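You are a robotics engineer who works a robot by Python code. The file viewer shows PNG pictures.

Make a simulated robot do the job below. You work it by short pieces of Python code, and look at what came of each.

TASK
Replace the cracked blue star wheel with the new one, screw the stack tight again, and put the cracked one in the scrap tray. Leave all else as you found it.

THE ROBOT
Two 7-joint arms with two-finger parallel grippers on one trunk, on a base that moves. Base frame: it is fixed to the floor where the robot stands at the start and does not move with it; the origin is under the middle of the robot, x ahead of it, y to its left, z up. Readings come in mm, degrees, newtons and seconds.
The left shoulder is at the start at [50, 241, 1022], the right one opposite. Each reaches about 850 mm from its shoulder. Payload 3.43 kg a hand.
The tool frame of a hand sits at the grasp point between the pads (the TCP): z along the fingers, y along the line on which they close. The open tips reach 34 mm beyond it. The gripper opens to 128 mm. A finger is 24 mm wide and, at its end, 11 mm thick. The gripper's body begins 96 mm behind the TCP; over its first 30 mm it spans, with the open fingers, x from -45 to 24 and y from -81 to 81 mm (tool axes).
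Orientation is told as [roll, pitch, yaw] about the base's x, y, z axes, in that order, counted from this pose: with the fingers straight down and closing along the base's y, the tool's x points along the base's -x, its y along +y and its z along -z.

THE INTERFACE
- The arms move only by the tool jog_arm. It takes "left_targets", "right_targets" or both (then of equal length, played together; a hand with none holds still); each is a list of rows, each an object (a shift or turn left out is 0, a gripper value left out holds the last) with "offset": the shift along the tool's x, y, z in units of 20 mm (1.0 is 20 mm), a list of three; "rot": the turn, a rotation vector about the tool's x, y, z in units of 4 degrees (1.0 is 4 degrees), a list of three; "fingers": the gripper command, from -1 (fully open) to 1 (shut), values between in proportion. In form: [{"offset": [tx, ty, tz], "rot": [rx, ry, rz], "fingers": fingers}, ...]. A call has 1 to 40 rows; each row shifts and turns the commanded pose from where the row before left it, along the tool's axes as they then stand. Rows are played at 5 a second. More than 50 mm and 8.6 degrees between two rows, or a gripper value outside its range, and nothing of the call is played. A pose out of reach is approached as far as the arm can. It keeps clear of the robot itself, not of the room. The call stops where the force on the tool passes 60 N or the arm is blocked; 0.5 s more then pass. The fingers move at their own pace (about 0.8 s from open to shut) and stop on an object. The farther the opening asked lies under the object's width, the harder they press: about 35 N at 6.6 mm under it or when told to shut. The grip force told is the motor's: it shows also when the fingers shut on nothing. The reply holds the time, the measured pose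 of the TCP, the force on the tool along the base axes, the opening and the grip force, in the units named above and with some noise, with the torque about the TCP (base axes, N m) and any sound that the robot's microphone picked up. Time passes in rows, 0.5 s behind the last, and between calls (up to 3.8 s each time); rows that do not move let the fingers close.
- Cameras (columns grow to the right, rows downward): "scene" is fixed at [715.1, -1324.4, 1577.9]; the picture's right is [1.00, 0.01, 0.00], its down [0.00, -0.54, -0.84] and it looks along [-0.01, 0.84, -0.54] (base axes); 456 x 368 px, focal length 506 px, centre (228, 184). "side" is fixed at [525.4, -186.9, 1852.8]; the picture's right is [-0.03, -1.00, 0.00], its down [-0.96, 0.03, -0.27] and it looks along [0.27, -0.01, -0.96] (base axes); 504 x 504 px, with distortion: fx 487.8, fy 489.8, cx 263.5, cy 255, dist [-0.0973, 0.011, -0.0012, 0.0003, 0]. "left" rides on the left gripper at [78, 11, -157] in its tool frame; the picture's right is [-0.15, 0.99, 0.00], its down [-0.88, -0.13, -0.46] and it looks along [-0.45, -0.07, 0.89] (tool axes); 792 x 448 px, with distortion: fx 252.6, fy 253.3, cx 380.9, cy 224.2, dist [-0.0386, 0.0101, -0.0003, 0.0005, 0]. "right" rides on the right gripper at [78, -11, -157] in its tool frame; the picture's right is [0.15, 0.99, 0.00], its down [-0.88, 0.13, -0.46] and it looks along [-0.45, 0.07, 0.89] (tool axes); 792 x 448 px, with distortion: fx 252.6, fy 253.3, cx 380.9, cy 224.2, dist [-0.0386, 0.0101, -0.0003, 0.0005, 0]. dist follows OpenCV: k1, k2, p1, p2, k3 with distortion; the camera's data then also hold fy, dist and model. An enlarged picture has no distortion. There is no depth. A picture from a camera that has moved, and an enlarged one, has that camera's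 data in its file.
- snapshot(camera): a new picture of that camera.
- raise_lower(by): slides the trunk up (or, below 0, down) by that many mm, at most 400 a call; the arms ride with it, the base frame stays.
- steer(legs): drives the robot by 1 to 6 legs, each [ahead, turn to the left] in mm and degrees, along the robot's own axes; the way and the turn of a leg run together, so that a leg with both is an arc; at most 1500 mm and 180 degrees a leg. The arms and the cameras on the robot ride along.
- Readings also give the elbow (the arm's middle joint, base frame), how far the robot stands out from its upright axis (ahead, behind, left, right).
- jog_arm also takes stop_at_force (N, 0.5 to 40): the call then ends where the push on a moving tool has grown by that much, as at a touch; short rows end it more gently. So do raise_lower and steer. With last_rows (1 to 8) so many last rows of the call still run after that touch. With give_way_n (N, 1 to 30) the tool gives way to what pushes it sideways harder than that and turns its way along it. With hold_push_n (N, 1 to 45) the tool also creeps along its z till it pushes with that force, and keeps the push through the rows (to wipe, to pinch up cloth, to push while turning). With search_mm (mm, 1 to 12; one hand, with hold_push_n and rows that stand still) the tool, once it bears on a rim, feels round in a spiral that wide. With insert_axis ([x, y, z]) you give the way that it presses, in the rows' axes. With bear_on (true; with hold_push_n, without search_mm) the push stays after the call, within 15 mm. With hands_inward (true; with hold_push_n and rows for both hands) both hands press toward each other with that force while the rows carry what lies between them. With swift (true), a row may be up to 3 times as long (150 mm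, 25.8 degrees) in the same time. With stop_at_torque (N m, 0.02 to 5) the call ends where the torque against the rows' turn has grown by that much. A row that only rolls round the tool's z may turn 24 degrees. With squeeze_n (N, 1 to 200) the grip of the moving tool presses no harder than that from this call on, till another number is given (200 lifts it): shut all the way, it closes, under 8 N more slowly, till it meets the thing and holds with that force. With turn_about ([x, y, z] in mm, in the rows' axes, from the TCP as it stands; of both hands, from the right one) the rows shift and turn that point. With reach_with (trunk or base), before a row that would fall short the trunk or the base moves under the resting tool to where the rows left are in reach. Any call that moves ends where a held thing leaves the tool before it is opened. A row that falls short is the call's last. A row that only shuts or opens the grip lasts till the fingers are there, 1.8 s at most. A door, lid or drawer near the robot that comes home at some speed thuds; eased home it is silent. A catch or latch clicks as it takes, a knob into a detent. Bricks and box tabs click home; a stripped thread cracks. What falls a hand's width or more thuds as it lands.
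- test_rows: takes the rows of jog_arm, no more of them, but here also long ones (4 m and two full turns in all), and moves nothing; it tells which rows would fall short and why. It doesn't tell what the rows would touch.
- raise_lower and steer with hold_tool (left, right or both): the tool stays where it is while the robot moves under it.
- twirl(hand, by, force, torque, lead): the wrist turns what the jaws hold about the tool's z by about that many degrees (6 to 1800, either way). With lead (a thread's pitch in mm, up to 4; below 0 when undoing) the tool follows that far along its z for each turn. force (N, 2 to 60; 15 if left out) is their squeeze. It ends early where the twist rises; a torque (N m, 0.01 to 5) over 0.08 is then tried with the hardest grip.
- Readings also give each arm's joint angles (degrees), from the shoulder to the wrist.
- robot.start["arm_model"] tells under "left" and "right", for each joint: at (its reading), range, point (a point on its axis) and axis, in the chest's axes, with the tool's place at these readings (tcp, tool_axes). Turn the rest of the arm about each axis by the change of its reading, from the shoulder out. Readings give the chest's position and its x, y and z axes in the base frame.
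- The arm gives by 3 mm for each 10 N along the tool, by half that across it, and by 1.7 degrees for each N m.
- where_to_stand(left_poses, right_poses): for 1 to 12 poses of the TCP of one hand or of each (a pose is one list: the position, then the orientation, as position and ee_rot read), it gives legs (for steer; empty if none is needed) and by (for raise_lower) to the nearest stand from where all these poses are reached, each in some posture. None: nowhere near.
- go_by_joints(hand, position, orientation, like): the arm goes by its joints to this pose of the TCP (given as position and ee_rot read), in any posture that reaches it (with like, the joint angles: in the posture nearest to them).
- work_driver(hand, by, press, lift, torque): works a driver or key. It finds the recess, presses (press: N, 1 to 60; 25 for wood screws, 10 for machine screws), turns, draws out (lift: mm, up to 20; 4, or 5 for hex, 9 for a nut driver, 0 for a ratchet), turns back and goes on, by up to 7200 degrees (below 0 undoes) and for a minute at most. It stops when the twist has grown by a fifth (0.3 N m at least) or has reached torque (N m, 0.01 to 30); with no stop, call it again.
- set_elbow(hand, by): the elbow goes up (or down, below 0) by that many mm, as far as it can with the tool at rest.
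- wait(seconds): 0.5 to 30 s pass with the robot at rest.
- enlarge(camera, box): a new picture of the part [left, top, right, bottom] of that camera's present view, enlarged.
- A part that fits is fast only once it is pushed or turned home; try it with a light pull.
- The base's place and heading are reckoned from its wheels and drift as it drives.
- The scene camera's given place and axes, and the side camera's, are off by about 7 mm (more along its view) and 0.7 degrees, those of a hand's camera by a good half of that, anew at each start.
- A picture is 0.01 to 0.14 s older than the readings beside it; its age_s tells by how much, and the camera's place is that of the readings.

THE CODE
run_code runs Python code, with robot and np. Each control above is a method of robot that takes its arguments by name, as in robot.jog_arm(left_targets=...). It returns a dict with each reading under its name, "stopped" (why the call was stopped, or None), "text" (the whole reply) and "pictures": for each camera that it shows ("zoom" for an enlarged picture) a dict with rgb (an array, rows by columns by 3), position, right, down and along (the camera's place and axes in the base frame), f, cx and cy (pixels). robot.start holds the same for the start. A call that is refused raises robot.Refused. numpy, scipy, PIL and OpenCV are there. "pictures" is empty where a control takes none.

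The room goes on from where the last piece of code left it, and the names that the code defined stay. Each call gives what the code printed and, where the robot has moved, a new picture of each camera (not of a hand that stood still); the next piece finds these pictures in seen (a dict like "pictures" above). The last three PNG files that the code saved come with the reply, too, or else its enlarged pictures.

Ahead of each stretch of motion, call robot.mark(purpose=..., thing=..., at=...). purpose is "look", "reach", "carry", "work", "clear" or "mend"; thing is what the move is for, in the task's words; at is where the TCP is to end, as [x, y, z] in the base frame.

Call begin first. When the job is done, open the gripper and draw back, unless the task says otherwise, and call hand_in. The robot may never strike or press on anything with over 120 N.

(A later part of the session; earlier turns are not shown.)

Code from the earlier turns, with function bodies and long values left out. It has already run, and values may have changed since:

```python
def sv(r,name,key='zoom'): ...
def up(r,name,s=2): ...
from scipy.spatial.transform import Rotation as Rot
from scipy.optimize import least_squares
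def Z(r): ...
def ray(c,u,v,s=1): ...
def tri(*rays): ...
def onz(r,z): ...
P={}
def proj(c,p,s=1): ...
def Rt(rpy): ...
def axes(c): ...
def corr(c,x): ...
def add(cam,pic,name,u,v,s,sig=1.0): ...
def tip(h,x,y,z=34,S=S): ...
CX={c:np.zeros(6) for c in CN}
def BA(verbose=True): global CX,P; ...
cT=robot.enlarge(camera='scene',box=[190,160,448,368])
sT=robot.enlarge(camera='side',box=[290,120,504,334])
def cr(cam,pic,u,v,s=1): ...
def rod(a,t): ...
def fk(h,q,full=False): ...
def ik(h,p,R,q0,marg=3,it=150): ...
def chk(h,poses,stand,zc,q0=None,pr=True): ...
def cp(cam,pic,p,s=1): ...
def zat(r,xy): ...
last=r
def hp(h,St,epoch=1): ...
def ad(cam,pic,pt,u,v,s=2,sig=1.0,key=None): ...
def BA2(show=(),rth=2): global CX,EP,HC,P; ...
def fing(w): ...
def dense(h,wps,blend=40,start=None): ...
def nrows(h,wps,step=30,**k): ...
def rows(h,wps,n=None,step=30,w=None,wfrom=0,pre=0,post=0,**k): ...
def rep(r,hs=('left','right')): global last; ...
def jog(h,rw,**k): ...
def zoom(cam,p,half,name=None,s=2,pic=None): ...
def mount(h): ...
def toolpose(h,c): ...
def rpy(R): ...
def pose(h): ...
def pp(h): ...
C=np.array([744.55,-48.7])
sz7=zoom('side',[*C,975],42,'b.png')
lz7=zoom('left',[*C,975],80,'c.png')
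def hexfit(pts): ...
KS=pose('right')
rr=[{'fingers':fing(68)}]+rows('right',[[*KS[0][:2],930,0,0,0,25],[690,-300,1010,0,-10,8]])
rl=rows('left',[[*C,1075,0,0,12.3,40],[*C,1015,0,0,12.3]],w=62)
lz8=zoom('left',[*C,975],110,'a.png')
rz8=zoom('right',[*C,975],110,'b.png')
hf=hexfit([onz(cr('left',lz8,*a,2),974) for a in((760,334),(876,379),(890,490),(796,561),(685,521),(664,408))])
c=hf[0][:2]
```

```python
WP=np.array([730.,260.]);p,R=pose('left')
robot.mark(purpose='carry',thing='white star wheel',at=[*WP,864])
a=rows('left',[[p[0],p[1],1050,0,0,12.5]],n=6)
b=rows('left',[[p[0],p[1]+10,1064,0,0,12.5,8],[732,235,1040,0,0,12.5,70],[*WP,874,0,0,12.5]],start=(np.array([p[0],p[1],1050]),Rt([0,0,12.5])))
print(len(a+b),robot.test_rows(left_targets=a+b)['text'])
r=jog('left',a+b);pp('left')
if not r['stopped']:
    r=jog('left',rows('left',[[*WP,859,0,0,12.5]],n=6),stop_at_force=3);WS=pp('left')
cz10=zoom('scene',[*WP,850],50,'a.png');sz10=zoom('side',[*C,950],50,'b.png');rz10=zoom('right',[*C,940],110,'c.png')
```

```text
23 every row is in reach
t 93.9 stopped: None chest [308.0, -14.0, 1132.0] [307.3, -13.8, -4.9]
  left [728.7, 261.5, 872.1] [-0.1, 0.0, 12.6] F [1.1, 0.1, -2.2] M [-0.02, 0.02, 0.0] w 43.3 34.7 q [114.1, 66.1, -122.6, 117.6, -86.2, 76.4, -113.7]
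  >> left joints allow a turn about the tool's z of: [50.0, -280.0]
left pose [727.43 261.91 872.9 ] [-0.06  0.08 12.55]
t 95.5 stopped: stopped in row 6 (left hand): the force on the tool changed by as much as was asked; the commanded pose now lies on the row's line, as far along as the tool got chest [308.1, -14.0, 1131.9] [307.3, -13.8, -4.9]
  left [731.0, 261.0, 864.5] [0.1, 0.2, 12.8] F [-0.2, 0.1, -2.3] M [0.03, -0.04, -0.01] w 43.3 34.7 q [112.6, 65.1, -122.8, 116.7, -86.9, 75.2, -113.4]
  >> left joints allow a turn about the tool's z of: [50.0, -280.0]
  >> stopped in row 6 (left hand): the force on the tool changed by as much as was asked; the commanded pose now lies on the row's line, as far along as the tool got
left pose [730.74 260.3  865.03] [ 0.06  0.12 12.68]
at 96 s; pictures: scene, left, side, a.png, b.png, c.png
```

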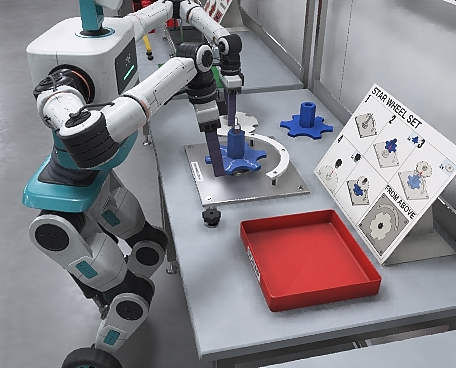

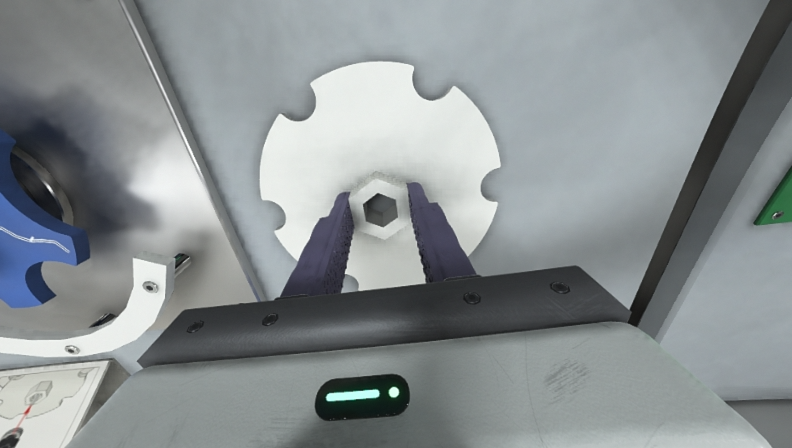

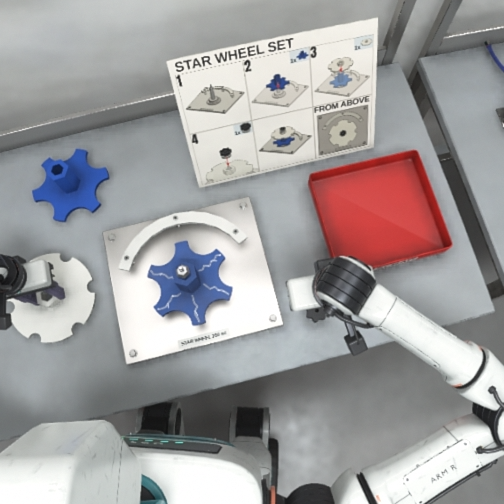

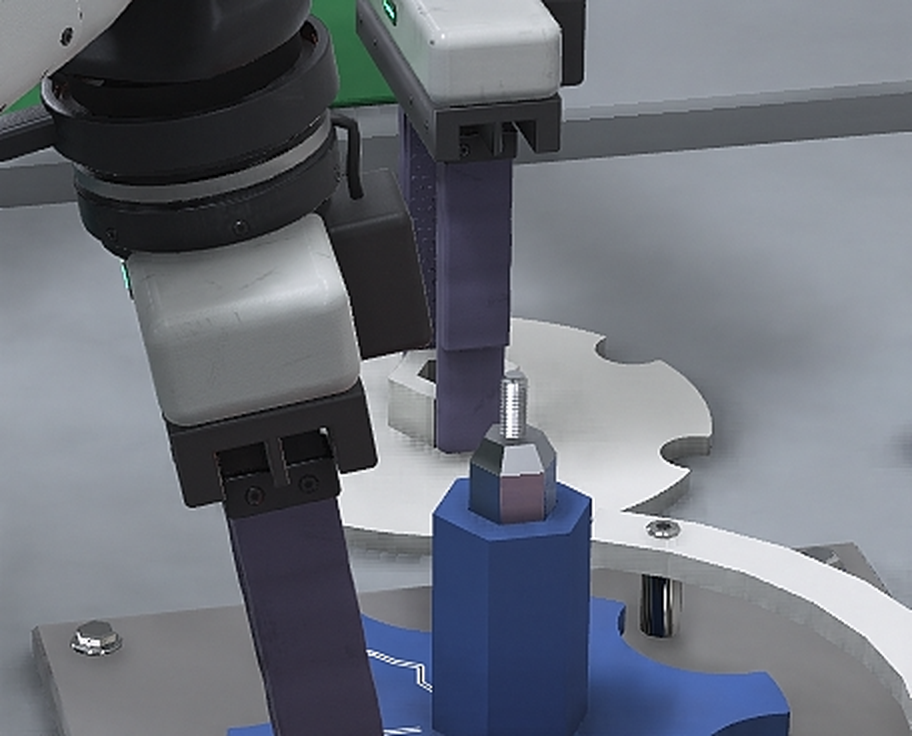

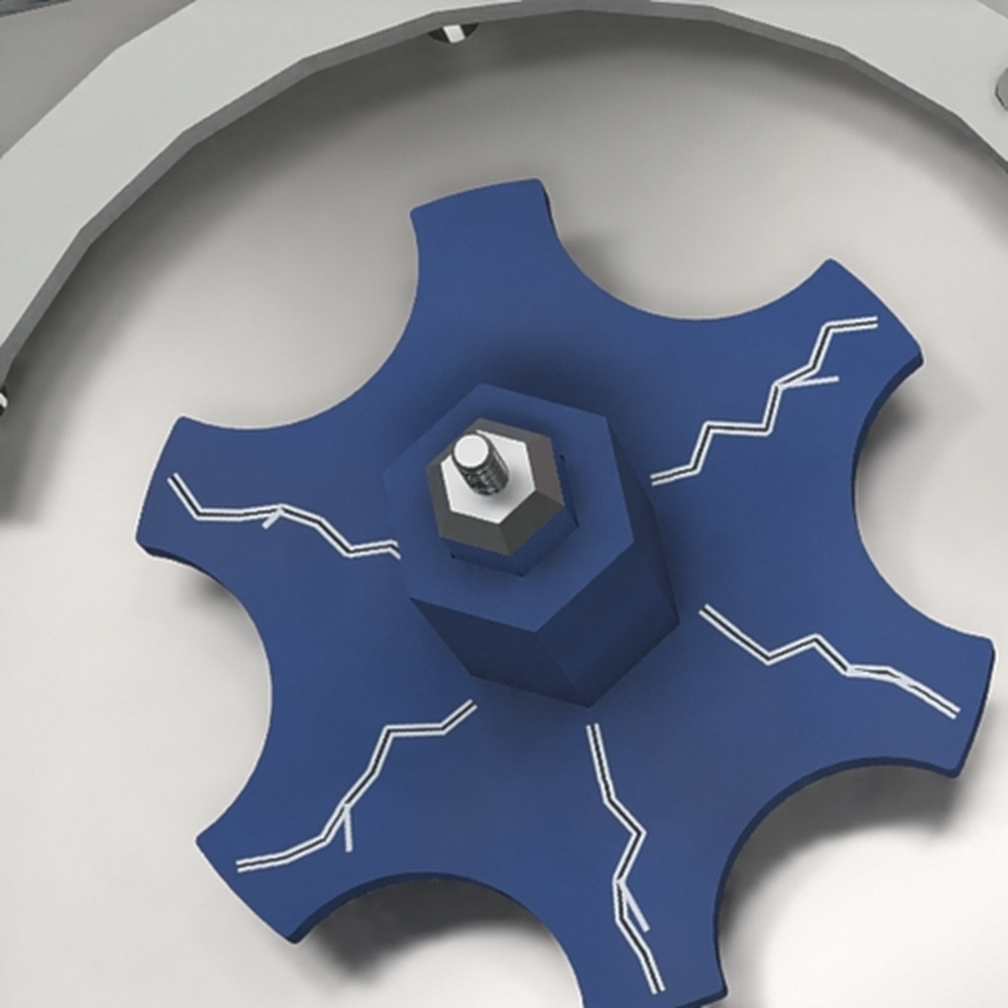

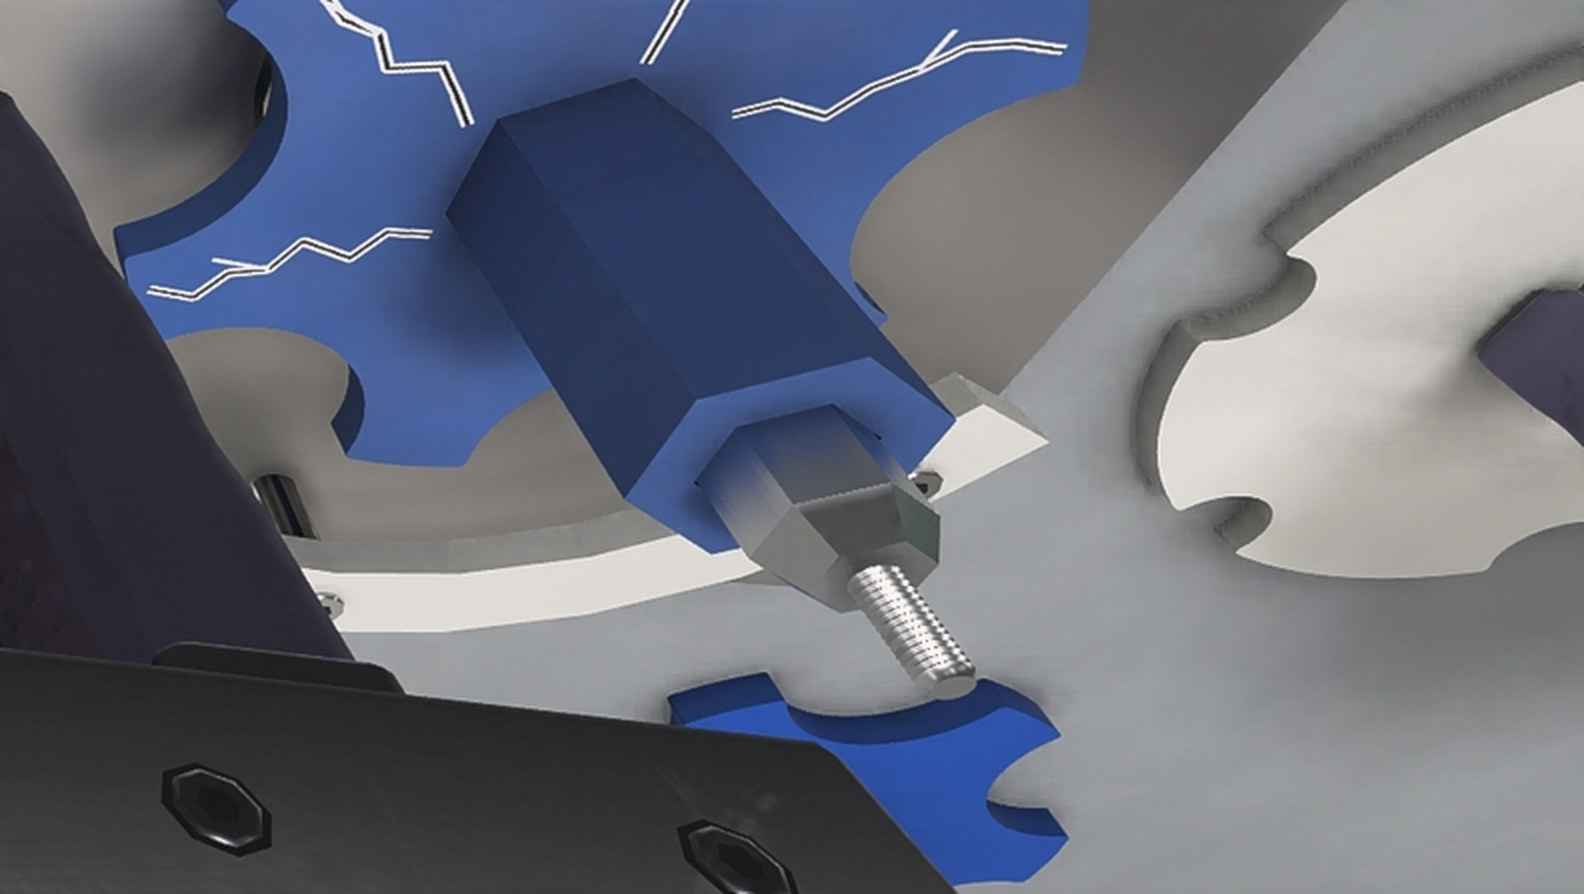

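```python
st=(308,-14,-5.1)
chk('left',[[992,234,980,0,-20,-13],[992,234,880,0,-20,-13],[*C,1075,0,-20,-47.6],[*C,920,0,-20,-47.6]],st,1132,last['left_joint angles'])
chk('right',[[*C,920,0,-15,12.4],[*C,1075,0,-15,12.4],[888,-458,1000,0,-15,-22],[888,-458,884,0,-15,-22]],st,1132,last['right_joint angles'])
print(hexfit([onz(cr('side',sz10,*a,2),946) for a in((483,382),(606,417),(636,543),(536,632),(411,598),(384,471))]))
cr_=onz(cr('right',rz10,952,685,2),990.1);print(cr_)
robot.mark(purpose='clear',thing='white star wheel',at=[745,260,960])
r=jog('left',[{'fingers':fing(68)}]+rows('left',[[*WS[0][:2],920,0,0,12.6,20],[745,260,960,0,-3,10]]))
robot.mark(purpose='reach',thing='cracked blue star wheel',at=[745,-49.5,920])
rr=rows('right',[[715,-160,1050,0,-14,11,60],[744,-49.5,1050,0,-15,12.4,25],[744.5,-49.5,985,0,-15,12.4]])
print(len(rr),robot.test_rows(right_targets=rr)['text'])
o,s,_=dense('right',[[715,-160,1050,0,-14,11,60],[744,-49.5,1050,0,-15,12.4,25],[744.5,-49.5,985,0,-15,12.4]]);print(o[::4,:3])
```

```text
left [992 234 980   0 -20 -13] [ 101.   39.  -97.   64.  -88.   75. -163.] 0.0 elbow [ 642.  380. 1179.]
left [992 234 880   0 -20 -13] [  89.   40.  -93.   65.  -95.   66. -162.] 0.0 elbow [ 644.  384. 1125.]
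left [ 745.  -49. 1075.    0.  -20.  -48.] [ 112.   24.  -85.  103.  -79.   83. -141.] 0.0 elbow [ 657.  305. 1244.]
left [745. -49. 920.   0. -20. -48.] [  95.   25.  -94.  112. -101.   73. -134.] 0.0 elbow [ 676.  311. 1156.]
right [745. -49. 920.   0. -15.  12.] [  97.   17.  -95.  106.  -98.   81. -108.] 0.0 elbow [ 629. -357. 1168.]
right [ 745.  -49. 1075.    0.  -15.   12.] [ 114.   16.  -86.   97.  -80.   91. -115.] 0.0 elbow [ 607. -348. 1256.]
right [ 888 -458 1000    0  -15  -22] [ 103.   47.  -95.   66.  -93.   86. -144.] 0.2 elbow [ 539. -489. 1183.]
right [ 888 -458  884    0  -15  -22] [  91.   48.  -96.   69.  -97.   74. -141.] 0.0 elbow [ 538. -495. 1134.]
(array([744.75, -48.68, 946.  ]), np.float64(43.78738274632169), np.float64(12.113047354363763))
[742.93 -54.08 990.1 ]
t 97.8 stopped: None chest [307.8, -14.1, 1131.6] [307.3, -13.8, -4.9]
  left [743.6, 258.9, 958.8] [0.0, -3.4, 9.7] F [0.0, -0.8, -0.3] M [-0.01, 0.0, 0.03] w 67.6 0.0 q [123.2, 65.2, -117.0, 115.9, -79.5, 85.8, -117.7]
  >> left joints allow a turn about the tool's z of: [50.0, -290.0]
13 every row is in reach
[[ 689.87 -298.22 1010.38]
 [ 709.38 -192.01 1040.1 ]
 [ 716.08 -160.18 1045.99]
 [ 723.48 -128.46 1049.26]
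 [ 737.67  -73.61 1050.  ]
 [ 740.79  -61.8  1047.96]
 [ 742.9   -53.93 1041.84]
 [ 744.01  -49.99 1031.63]]
at 98 s; pictures: scene, left, side
```

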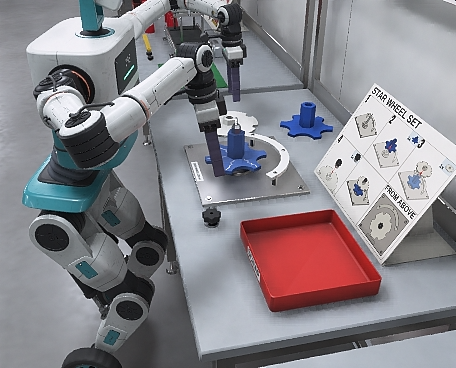

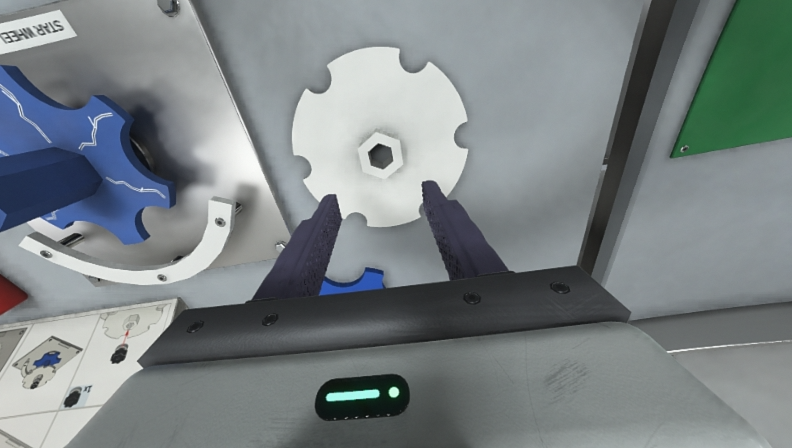

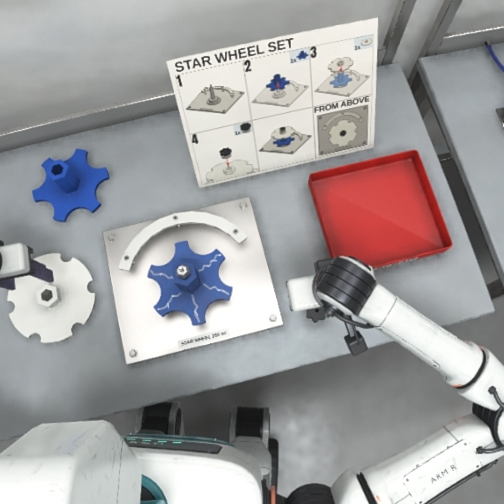

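```python
r=jog('right',rr);pp('right')
rz11=zoom('right',[*C,950],110,'a.png')
```

```text
t 100.8 stopped: None chest [307.8, -13.8, 1129.4] [307.3, -13.8, -4.9]
  right [744.6, -50.6, 986.3] [-0.2, -14.9, 12.3] F [-0.5, 0.7, -0.2] M [0.0, 0.0, -0.01] w 67.9 0.1 q [102.6, 16.9, -88.1, 103.6, -91.0, 87.4, -110.2]
  >> right joints allow a turn about the tool's z of: [280.0, -60.0]
right pose [744.54 -47.95 985.45] [ -0.19 -14.97  12.26]
at 101 s; pictures: scene, right, side, a.png
```

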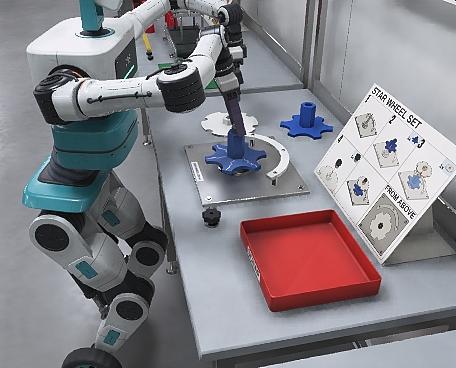

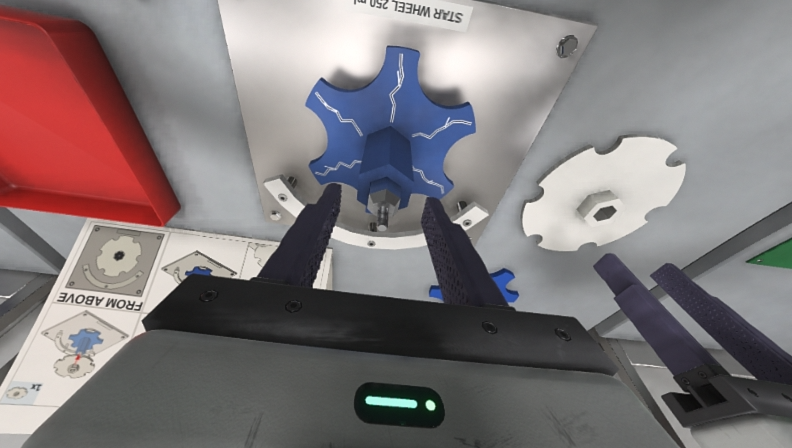

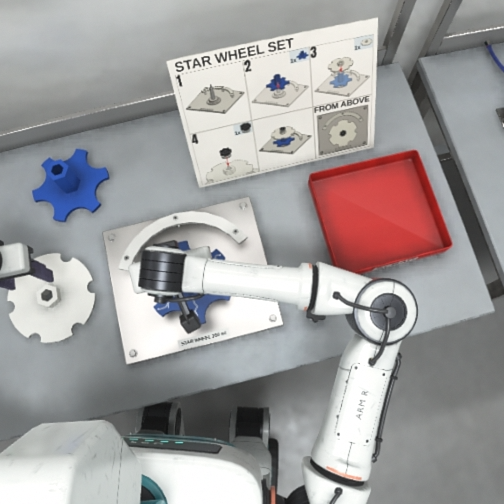

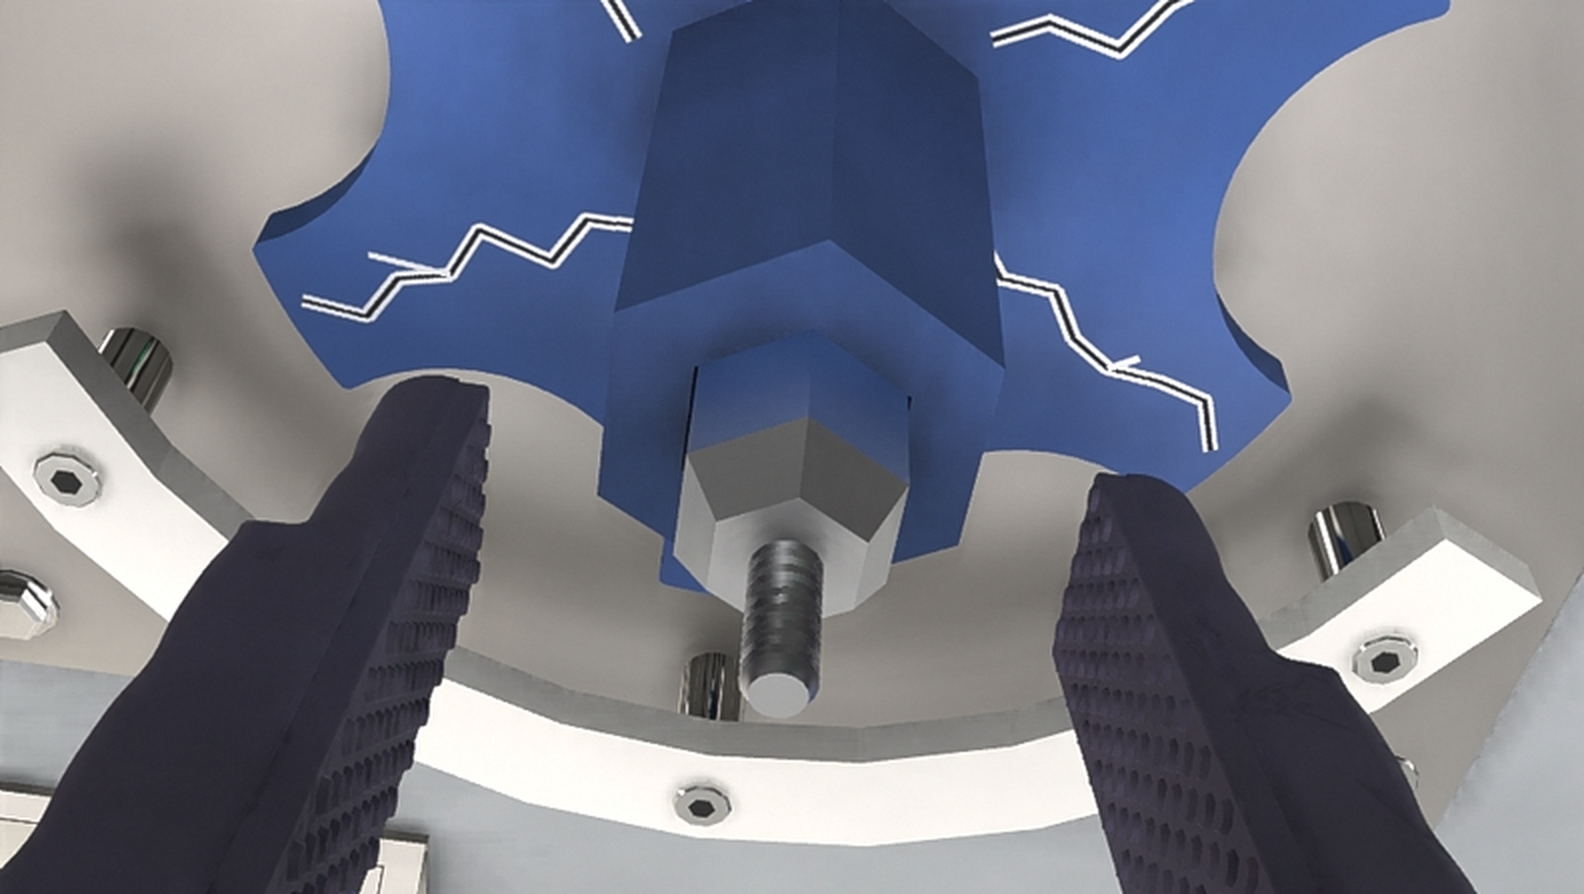

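```python
C=np.array([744.75,-48.45]);YAW=12.4
P['stud']=np.array([*C,990.1])
def hexv(k,af,z,c=C,yaw=YAW): a=np.radians(yaw+60*k);return np.array([c[0]+af/np.sqrt(3)*np.cos(a),c[1]+af/np.sqrt(3)*np.sin(a),z])
def locate(h,pic,pts,s=2):
    p,R=toolpose(h,pic);c=corr(pic,CX[h]);X=np.array([P[a] if isinstance(a,str) else a for a,_ in pts]);uv=np.array([b for _,b in pts])/s
    def f(x):
        Y=(X-p-x[:3])@Rot.from_rotvec(x[3:],degrees=True).as_matrix()+p
        return np.r_[(np.array([proj(c,y) for y in Y])-uv).ravel(),x[:3]/2,x[3:]/.12]
    q=least_squares(f,np.zeros(6));print(h,'shift',q.x,'res',q.fun[:-6])
    return p+q.x[:3],Rot.from_rotvec(q.x[3:],degrees=True).as_matrix()@R
T=locate('right',rz11,[('stud',(778,695)),('rail1',(66,482)),('rail2',(702,807)),('rail3',(1385,663)),(hexv(3,44,946),(829,240)),(hexv(4,44,946),(615,312)),(hexv(2,44,946),(1005,371)),(hexv(5,44,946),(597,495)),(hexv(1,44,946),(959,546))]);print(T[0],rpy(T[1]))
assert np.linalg.norm(T[0][:2]-C)<5
r=jog('right',rows('right',[[*C,922,0,-15,12.3]],n=5,start=T,w=58)+[{'fingers':1}]);pp('right')
rz12=zoom('right',[*C,930],130,'a.png');cz12=zoom('scene',[*C,920],45,'b.png')
```

```text
right shift [-1.78 -0.95  2.06 -0.03 -0.12 -0.07] res [ 0.32  0.51  0.23  0.17 -0.37  0.42 -0.75  0.82  0.28 -0.38 -0.62  0.26  0.58 -0.96  0.02  0.1  -0.13 -0.46]
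[742.76 -48.89 987.51] [ -0.24 -15.08  12.2 ]
t 103.2 stopped: None chest [307.8, -13.8, 1129.4] [307.3, -13.8, -4.9]
  right [747.2, -50.3, 918.9] [0.2, -15.0, 12.5] F [0.0, -0.7, 0.7] M [0.0, -0.05, -0.01] w 43.7 34.5 q [96.3, 17.1, -93.5, 105.3, -98.8, 81.8, -108.6]
  >> right joints allow a turn about the tool's z of: [290.0, -60.0]
right pose [748.32 -49.01 917.54] [  0.01 -15.    12.67]
at 103 s; pictures: scene, right, side, a.png, b.png
```

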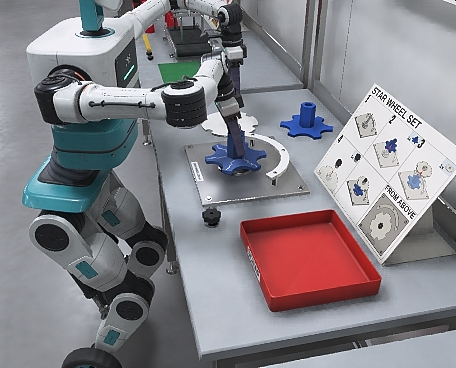

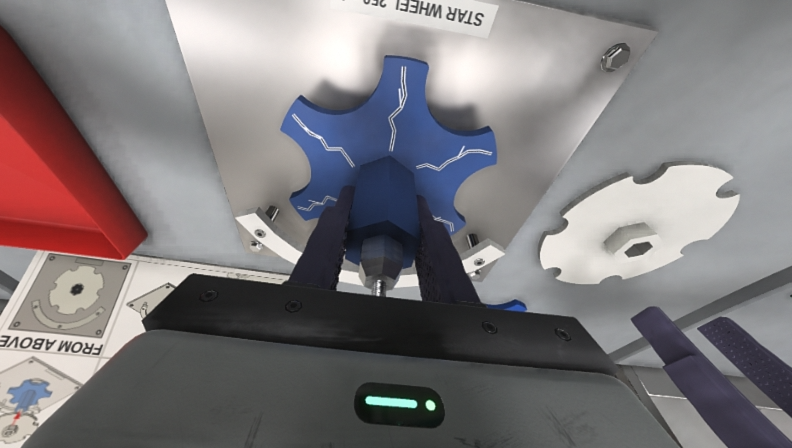

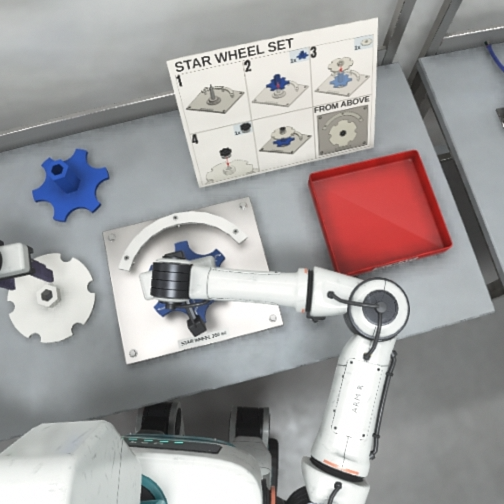

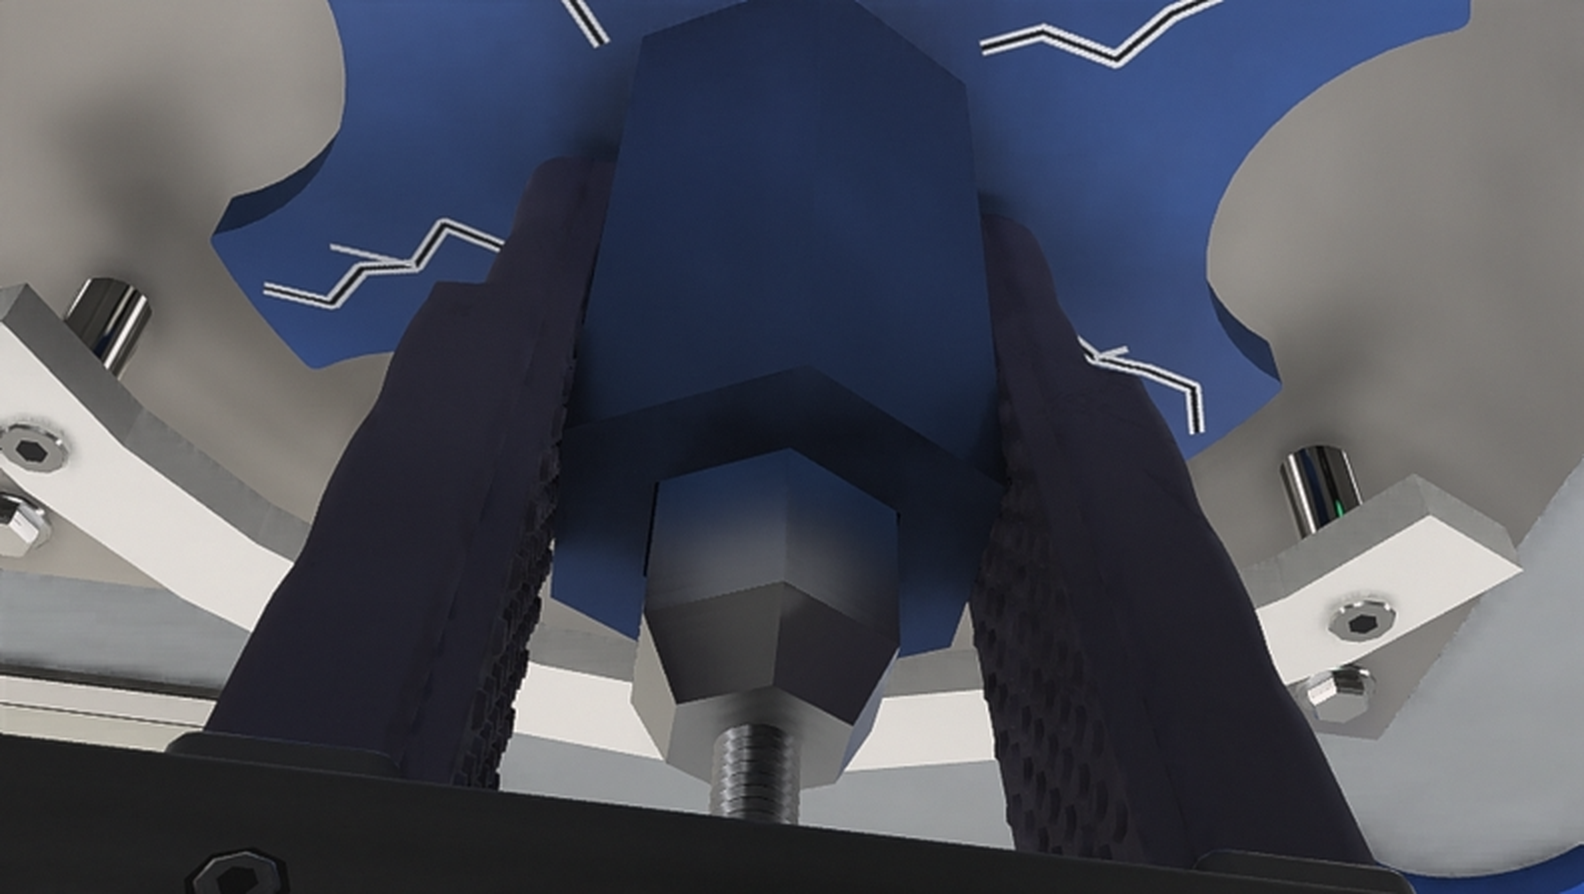

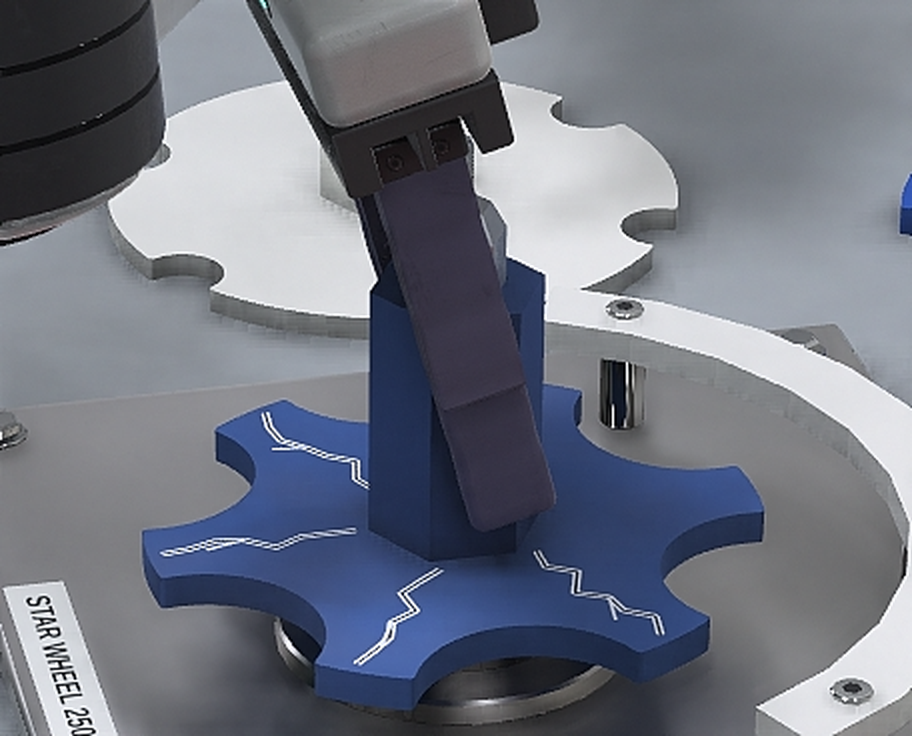

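```python
TP=np.array([890.,-462.])
Tq=[tri(cr('side',sT,*a,2),cr('scene',cT,*b,2))[0] for a,b in(((92,266),(507,177)),((587,154),(676,420)),((750,593),(292,485)),((229,721),(181,219)))];print(np.mean(Tq,0))
robot.mark(purpose='carry',thing='cracked blue star wheel',at=[*TP,882])
p,R=pose('right');BG=(p,R)
r=jog('right',rows('right',[[p[0],p[1],p[2]+146,*rpy(R)]],n=14));pp('right')
cz13=zoom('scene',[*C,985],55,'a.png')
```

```text
[ 891.02 -459.87  866.07]
t 106.3 stopped: None chest [309.1, -13.0, 1130.5] [307.3, -13.8, -4.9]
  right [744.8, -51.5, 1066.5] [0.2, -15.0, 12.5] F [-0.3, -0.2, -2.4] M [-0.02, -0.01, -0.01] w 43.7 35.1 q [109.8, 15.9, -82.3, 97.5, -82.9, 93.8, -114.8]
  >> right joints allow a turn about the tool's z of: [290.0, -50.0]
right pose [ 745.84  -48.89 1064.95] [  0.06 -15.04  12.59]
at 106 s; pictures: scene, right, side, a.png
```

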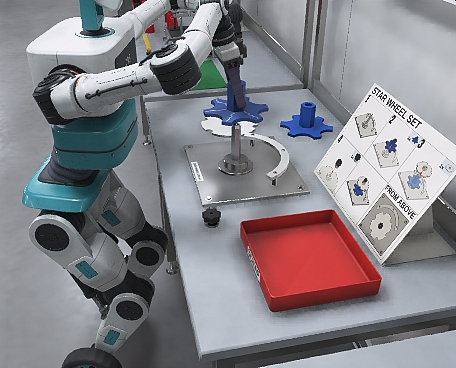

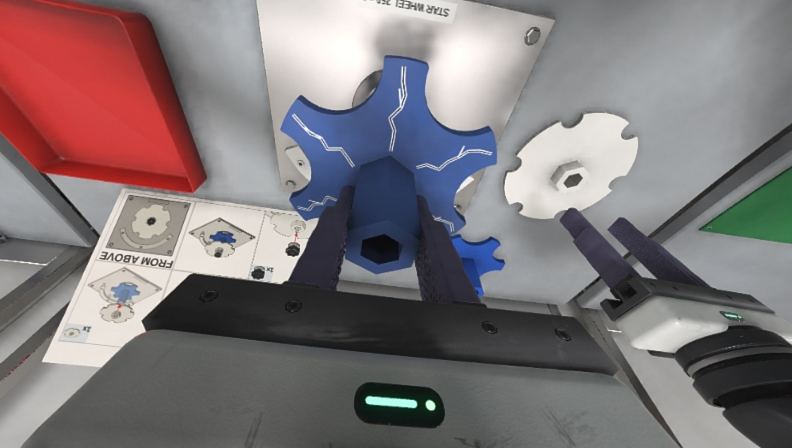

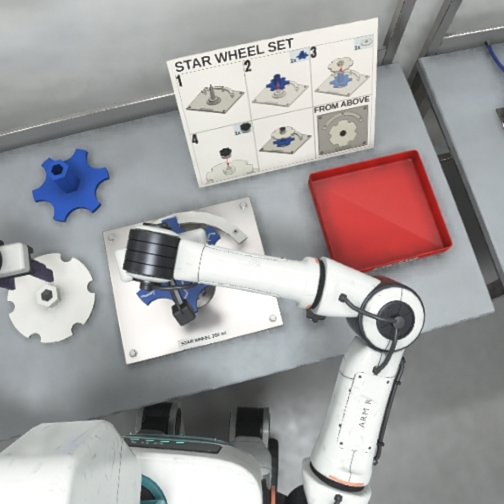

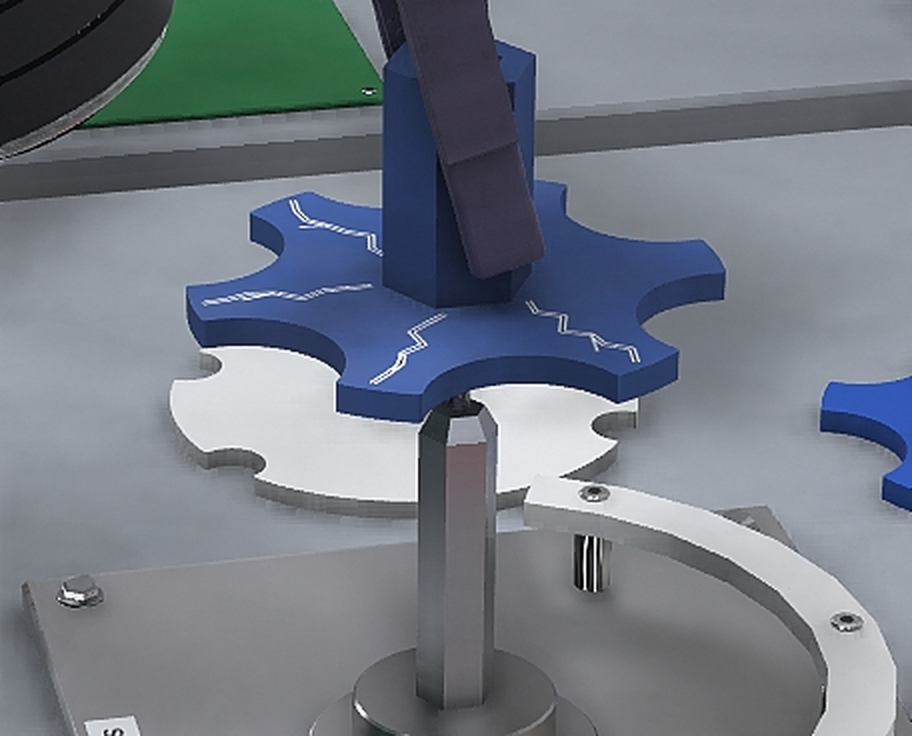

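```python
TP=np.array([890.,-460.])
rw=rows('right',[[790,-180,1066,0,-15,2,40],[*TP,975,0,-15,-20,45],[*TP,892,0,-15,-20]])
t=robot.test_rows(right_targets=rw)['text'];print(len(rw),t);assert 'every row' in t
r=jog('right',rw);pp('right')
if not r['stopped']:
    r=jog('right',rows('right',[[*TP,874,0,-15,-20]],n=7),stop_at_force=3);BS=pp('right')
cz14=zoom('scene',[*TP,860],80,'a.png');sz14=zoom('side',[*C,930],50,'b.png')
```

```text
21 every row is in reach
t 111.1 stopped: None chest [309.1, -12.0, 1129.7] [307.3, -13.8, -4.9]
  right [888.0, -459.6, 889.4] [-0.3, -14.8, -19.8] F [-0.4, 0.5, -2.7] M [-0.01, 0.01, 0.01] w 43.7 34.8 q [89.3, 48.1, -91.0, 68.0, -98.6, 76.4, -144.3]
  >> right joints allow a turn about the tool's z of: [320.0, -20.0]
right pose [ 887.57 -460.24  890.06] [ -0.24 -14.78 -19.81]
t 112.7 stopped: stopped in row 6 (right hand): the force on the tool changed by as much as was asked; the commanded pose now lies on the row's line, as far along as the tool got chest [309.0, -11.9, 1129.7] [307.3, -13.8, -4.9]
  right [890.9, -461.4, 882.7] [0.1, -15.1, -20.2] F [0.3, 0.1, -1.1] M [-0.09, 0.03, 0.01] w 43.7 35.5 q [88.5, 47.7, -90.9, 67.1, -98.7, 75.3, -144.4]
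  >> right joints allow a turn about the tool's z of: [320.0, -20.0]
  >> stopped in row 6 (right hand): the force on the tool changed by as much as was asked; the commanded pose now lies on the row's line, as far along as the tool got
right pose [ 892.36 -460.62  883.03] [  0.05 -15.09 -20.26]
at 113 s; pictures: scene, right, side, a.png, b.png
```

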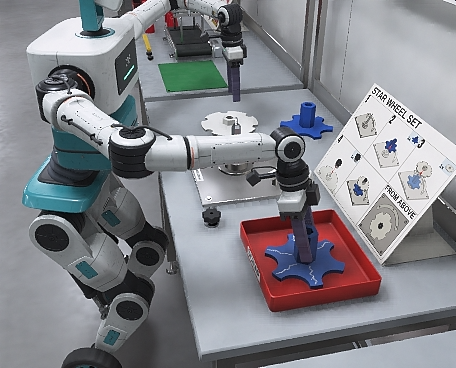

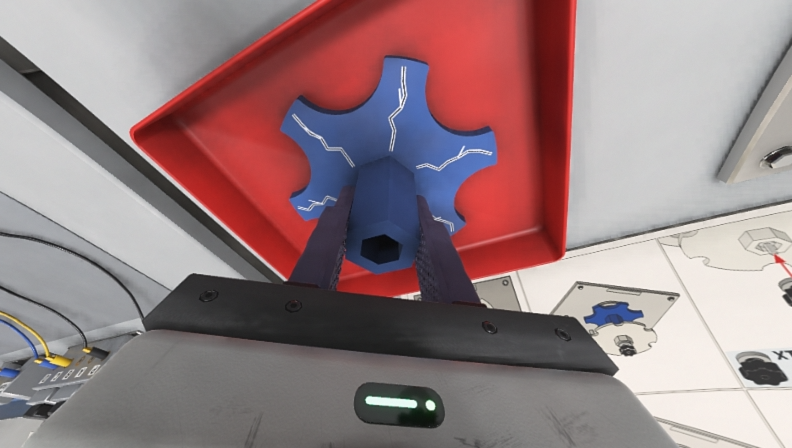

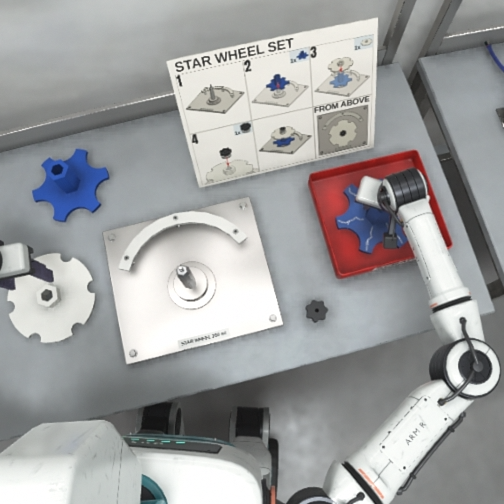

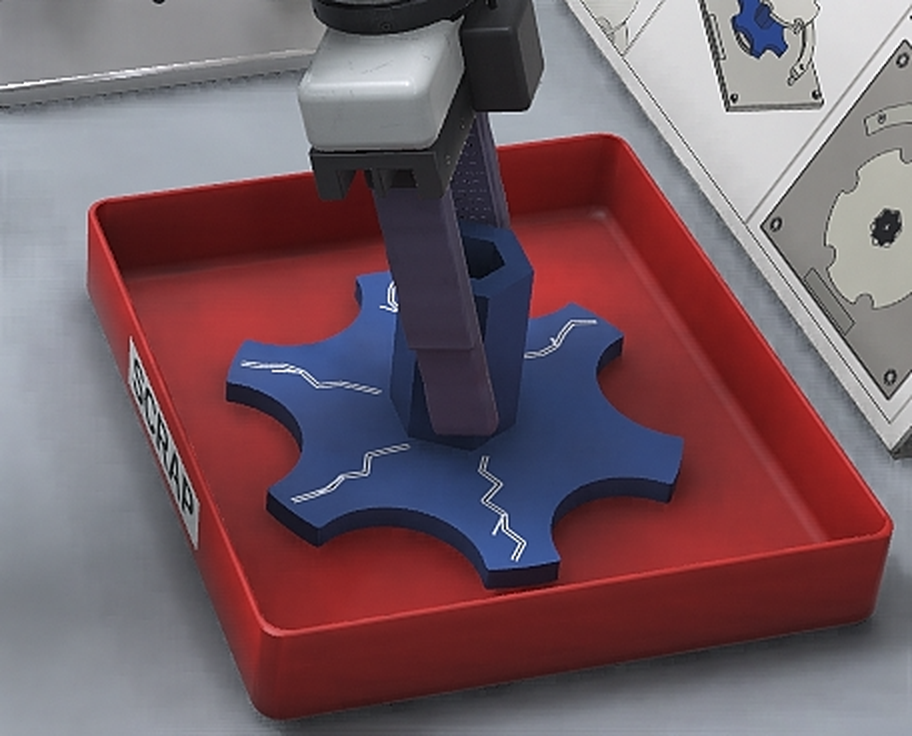

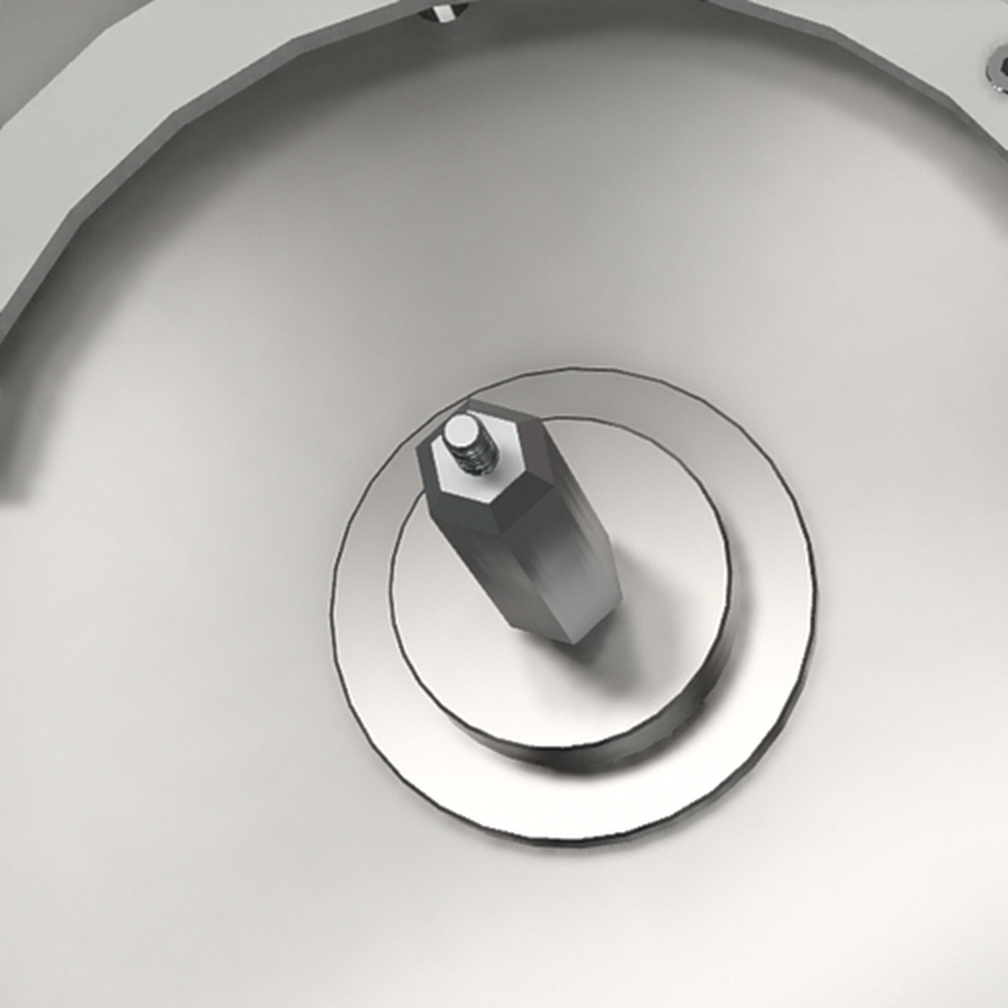

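```python
robot.mark(purpose='clear',thing='cracked blue star wheel',at=[679.5,-311,940])
rw=[{'fingers':fing(68)}]+rows('right',[[872,-453,985,0,-13,-20,30],[679.5,-311,975,0,0,0,25],[679.5,-311,940,0,0,0]])
t=robot.test_rows(right_targets=rw)['text'];print(len(rw),t);assert 'every row' in t
r=jog('right',rw)
hN=hexfit([P['nh%d'%i] for i in range(1,7)]);print(hN);N=hN[0][:2];NY=hN[2]
robot.mark(purpose='reach',thing='new blue star wheel',at=[*N,881])
rl=rows('left',[[N[0]-30,N[1]+6,990,0,-20,NY,40],[*N,952,0,-20,NY]])
t=robot.test_rows(left_targets=rl)['text'];print(len(rl),t);assert 'every row' in t
r=jog('left',rl);pp('left')
lz15=zoom('left',[*N,875],130,'a.png');cz15=zoom('scene',[*N,880],40,'b.png')
for n in P:
    if n[0]=='n': print(n,cp('left',lz15,P[n],2))
```

```text
17 every row is in reach
t 117.0 stopped: None chest [307.7, -13.6, 1130.6] [307.3, -13.8, -4.9]
  right [676.5, -311.1, 941.8] [0.2, 0.1, 0.2] F [0.1, 0.1, 0.9] M [-0.01, 0.01, 0.01] w 67.7 0.0 q [95.0, 61.2, -86.6, 118.1, -84.0, 95.6, -128.3]
  >> right joints allow a turn about the tool's z of: [300.0, -40.0]
(array([992.08, 234.38, 906.79]), np.float64(43.50169101441735), np.float64(-12.985923725844257))
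13 every row is in reach
t 120.1 stopped: None chest [307.7, -13.6, 1130.8] [307.3, -13.8, -4.9]
  left [993.2, 234.1, 953.4] [0.0, -20.0, -13.1] F [-0.5, -0.6, -0.8] M [0.01, 0.02, -0.01] w 67.6 0.2 q [104.9, 39.1, -109.2, 64.8, -81.1, 67.0, -163.2]
  >> left joints allow a turn about the tool's z of: [10.0, -340.0]
left pose [992.21 234.19 952.01] [  0.05 -20.02 -13.35]
nb2 [676.28 395.94]
nb3 [643.47 258.57]
nb4 [760.83 161.44]
nh1 [831.05 717.29]
nh2 [668.24 674.16]
nh3 [626.07 526.9 ]
nh4 [774.71 418.1 ]
nh5 [957.24 478.38]
nh6 [972.96 631.06]
nt_a [486.11 624.08]
nt_b [374.08 534.75]
nt_bb [385.4  506.46]
nt_c [230.58 199.84]
nt_cb [247.74 174.61]
nt_d [253.33  26.2 ]
at 120 s; pictures: scene, right, left, side, a.png, b.png
```

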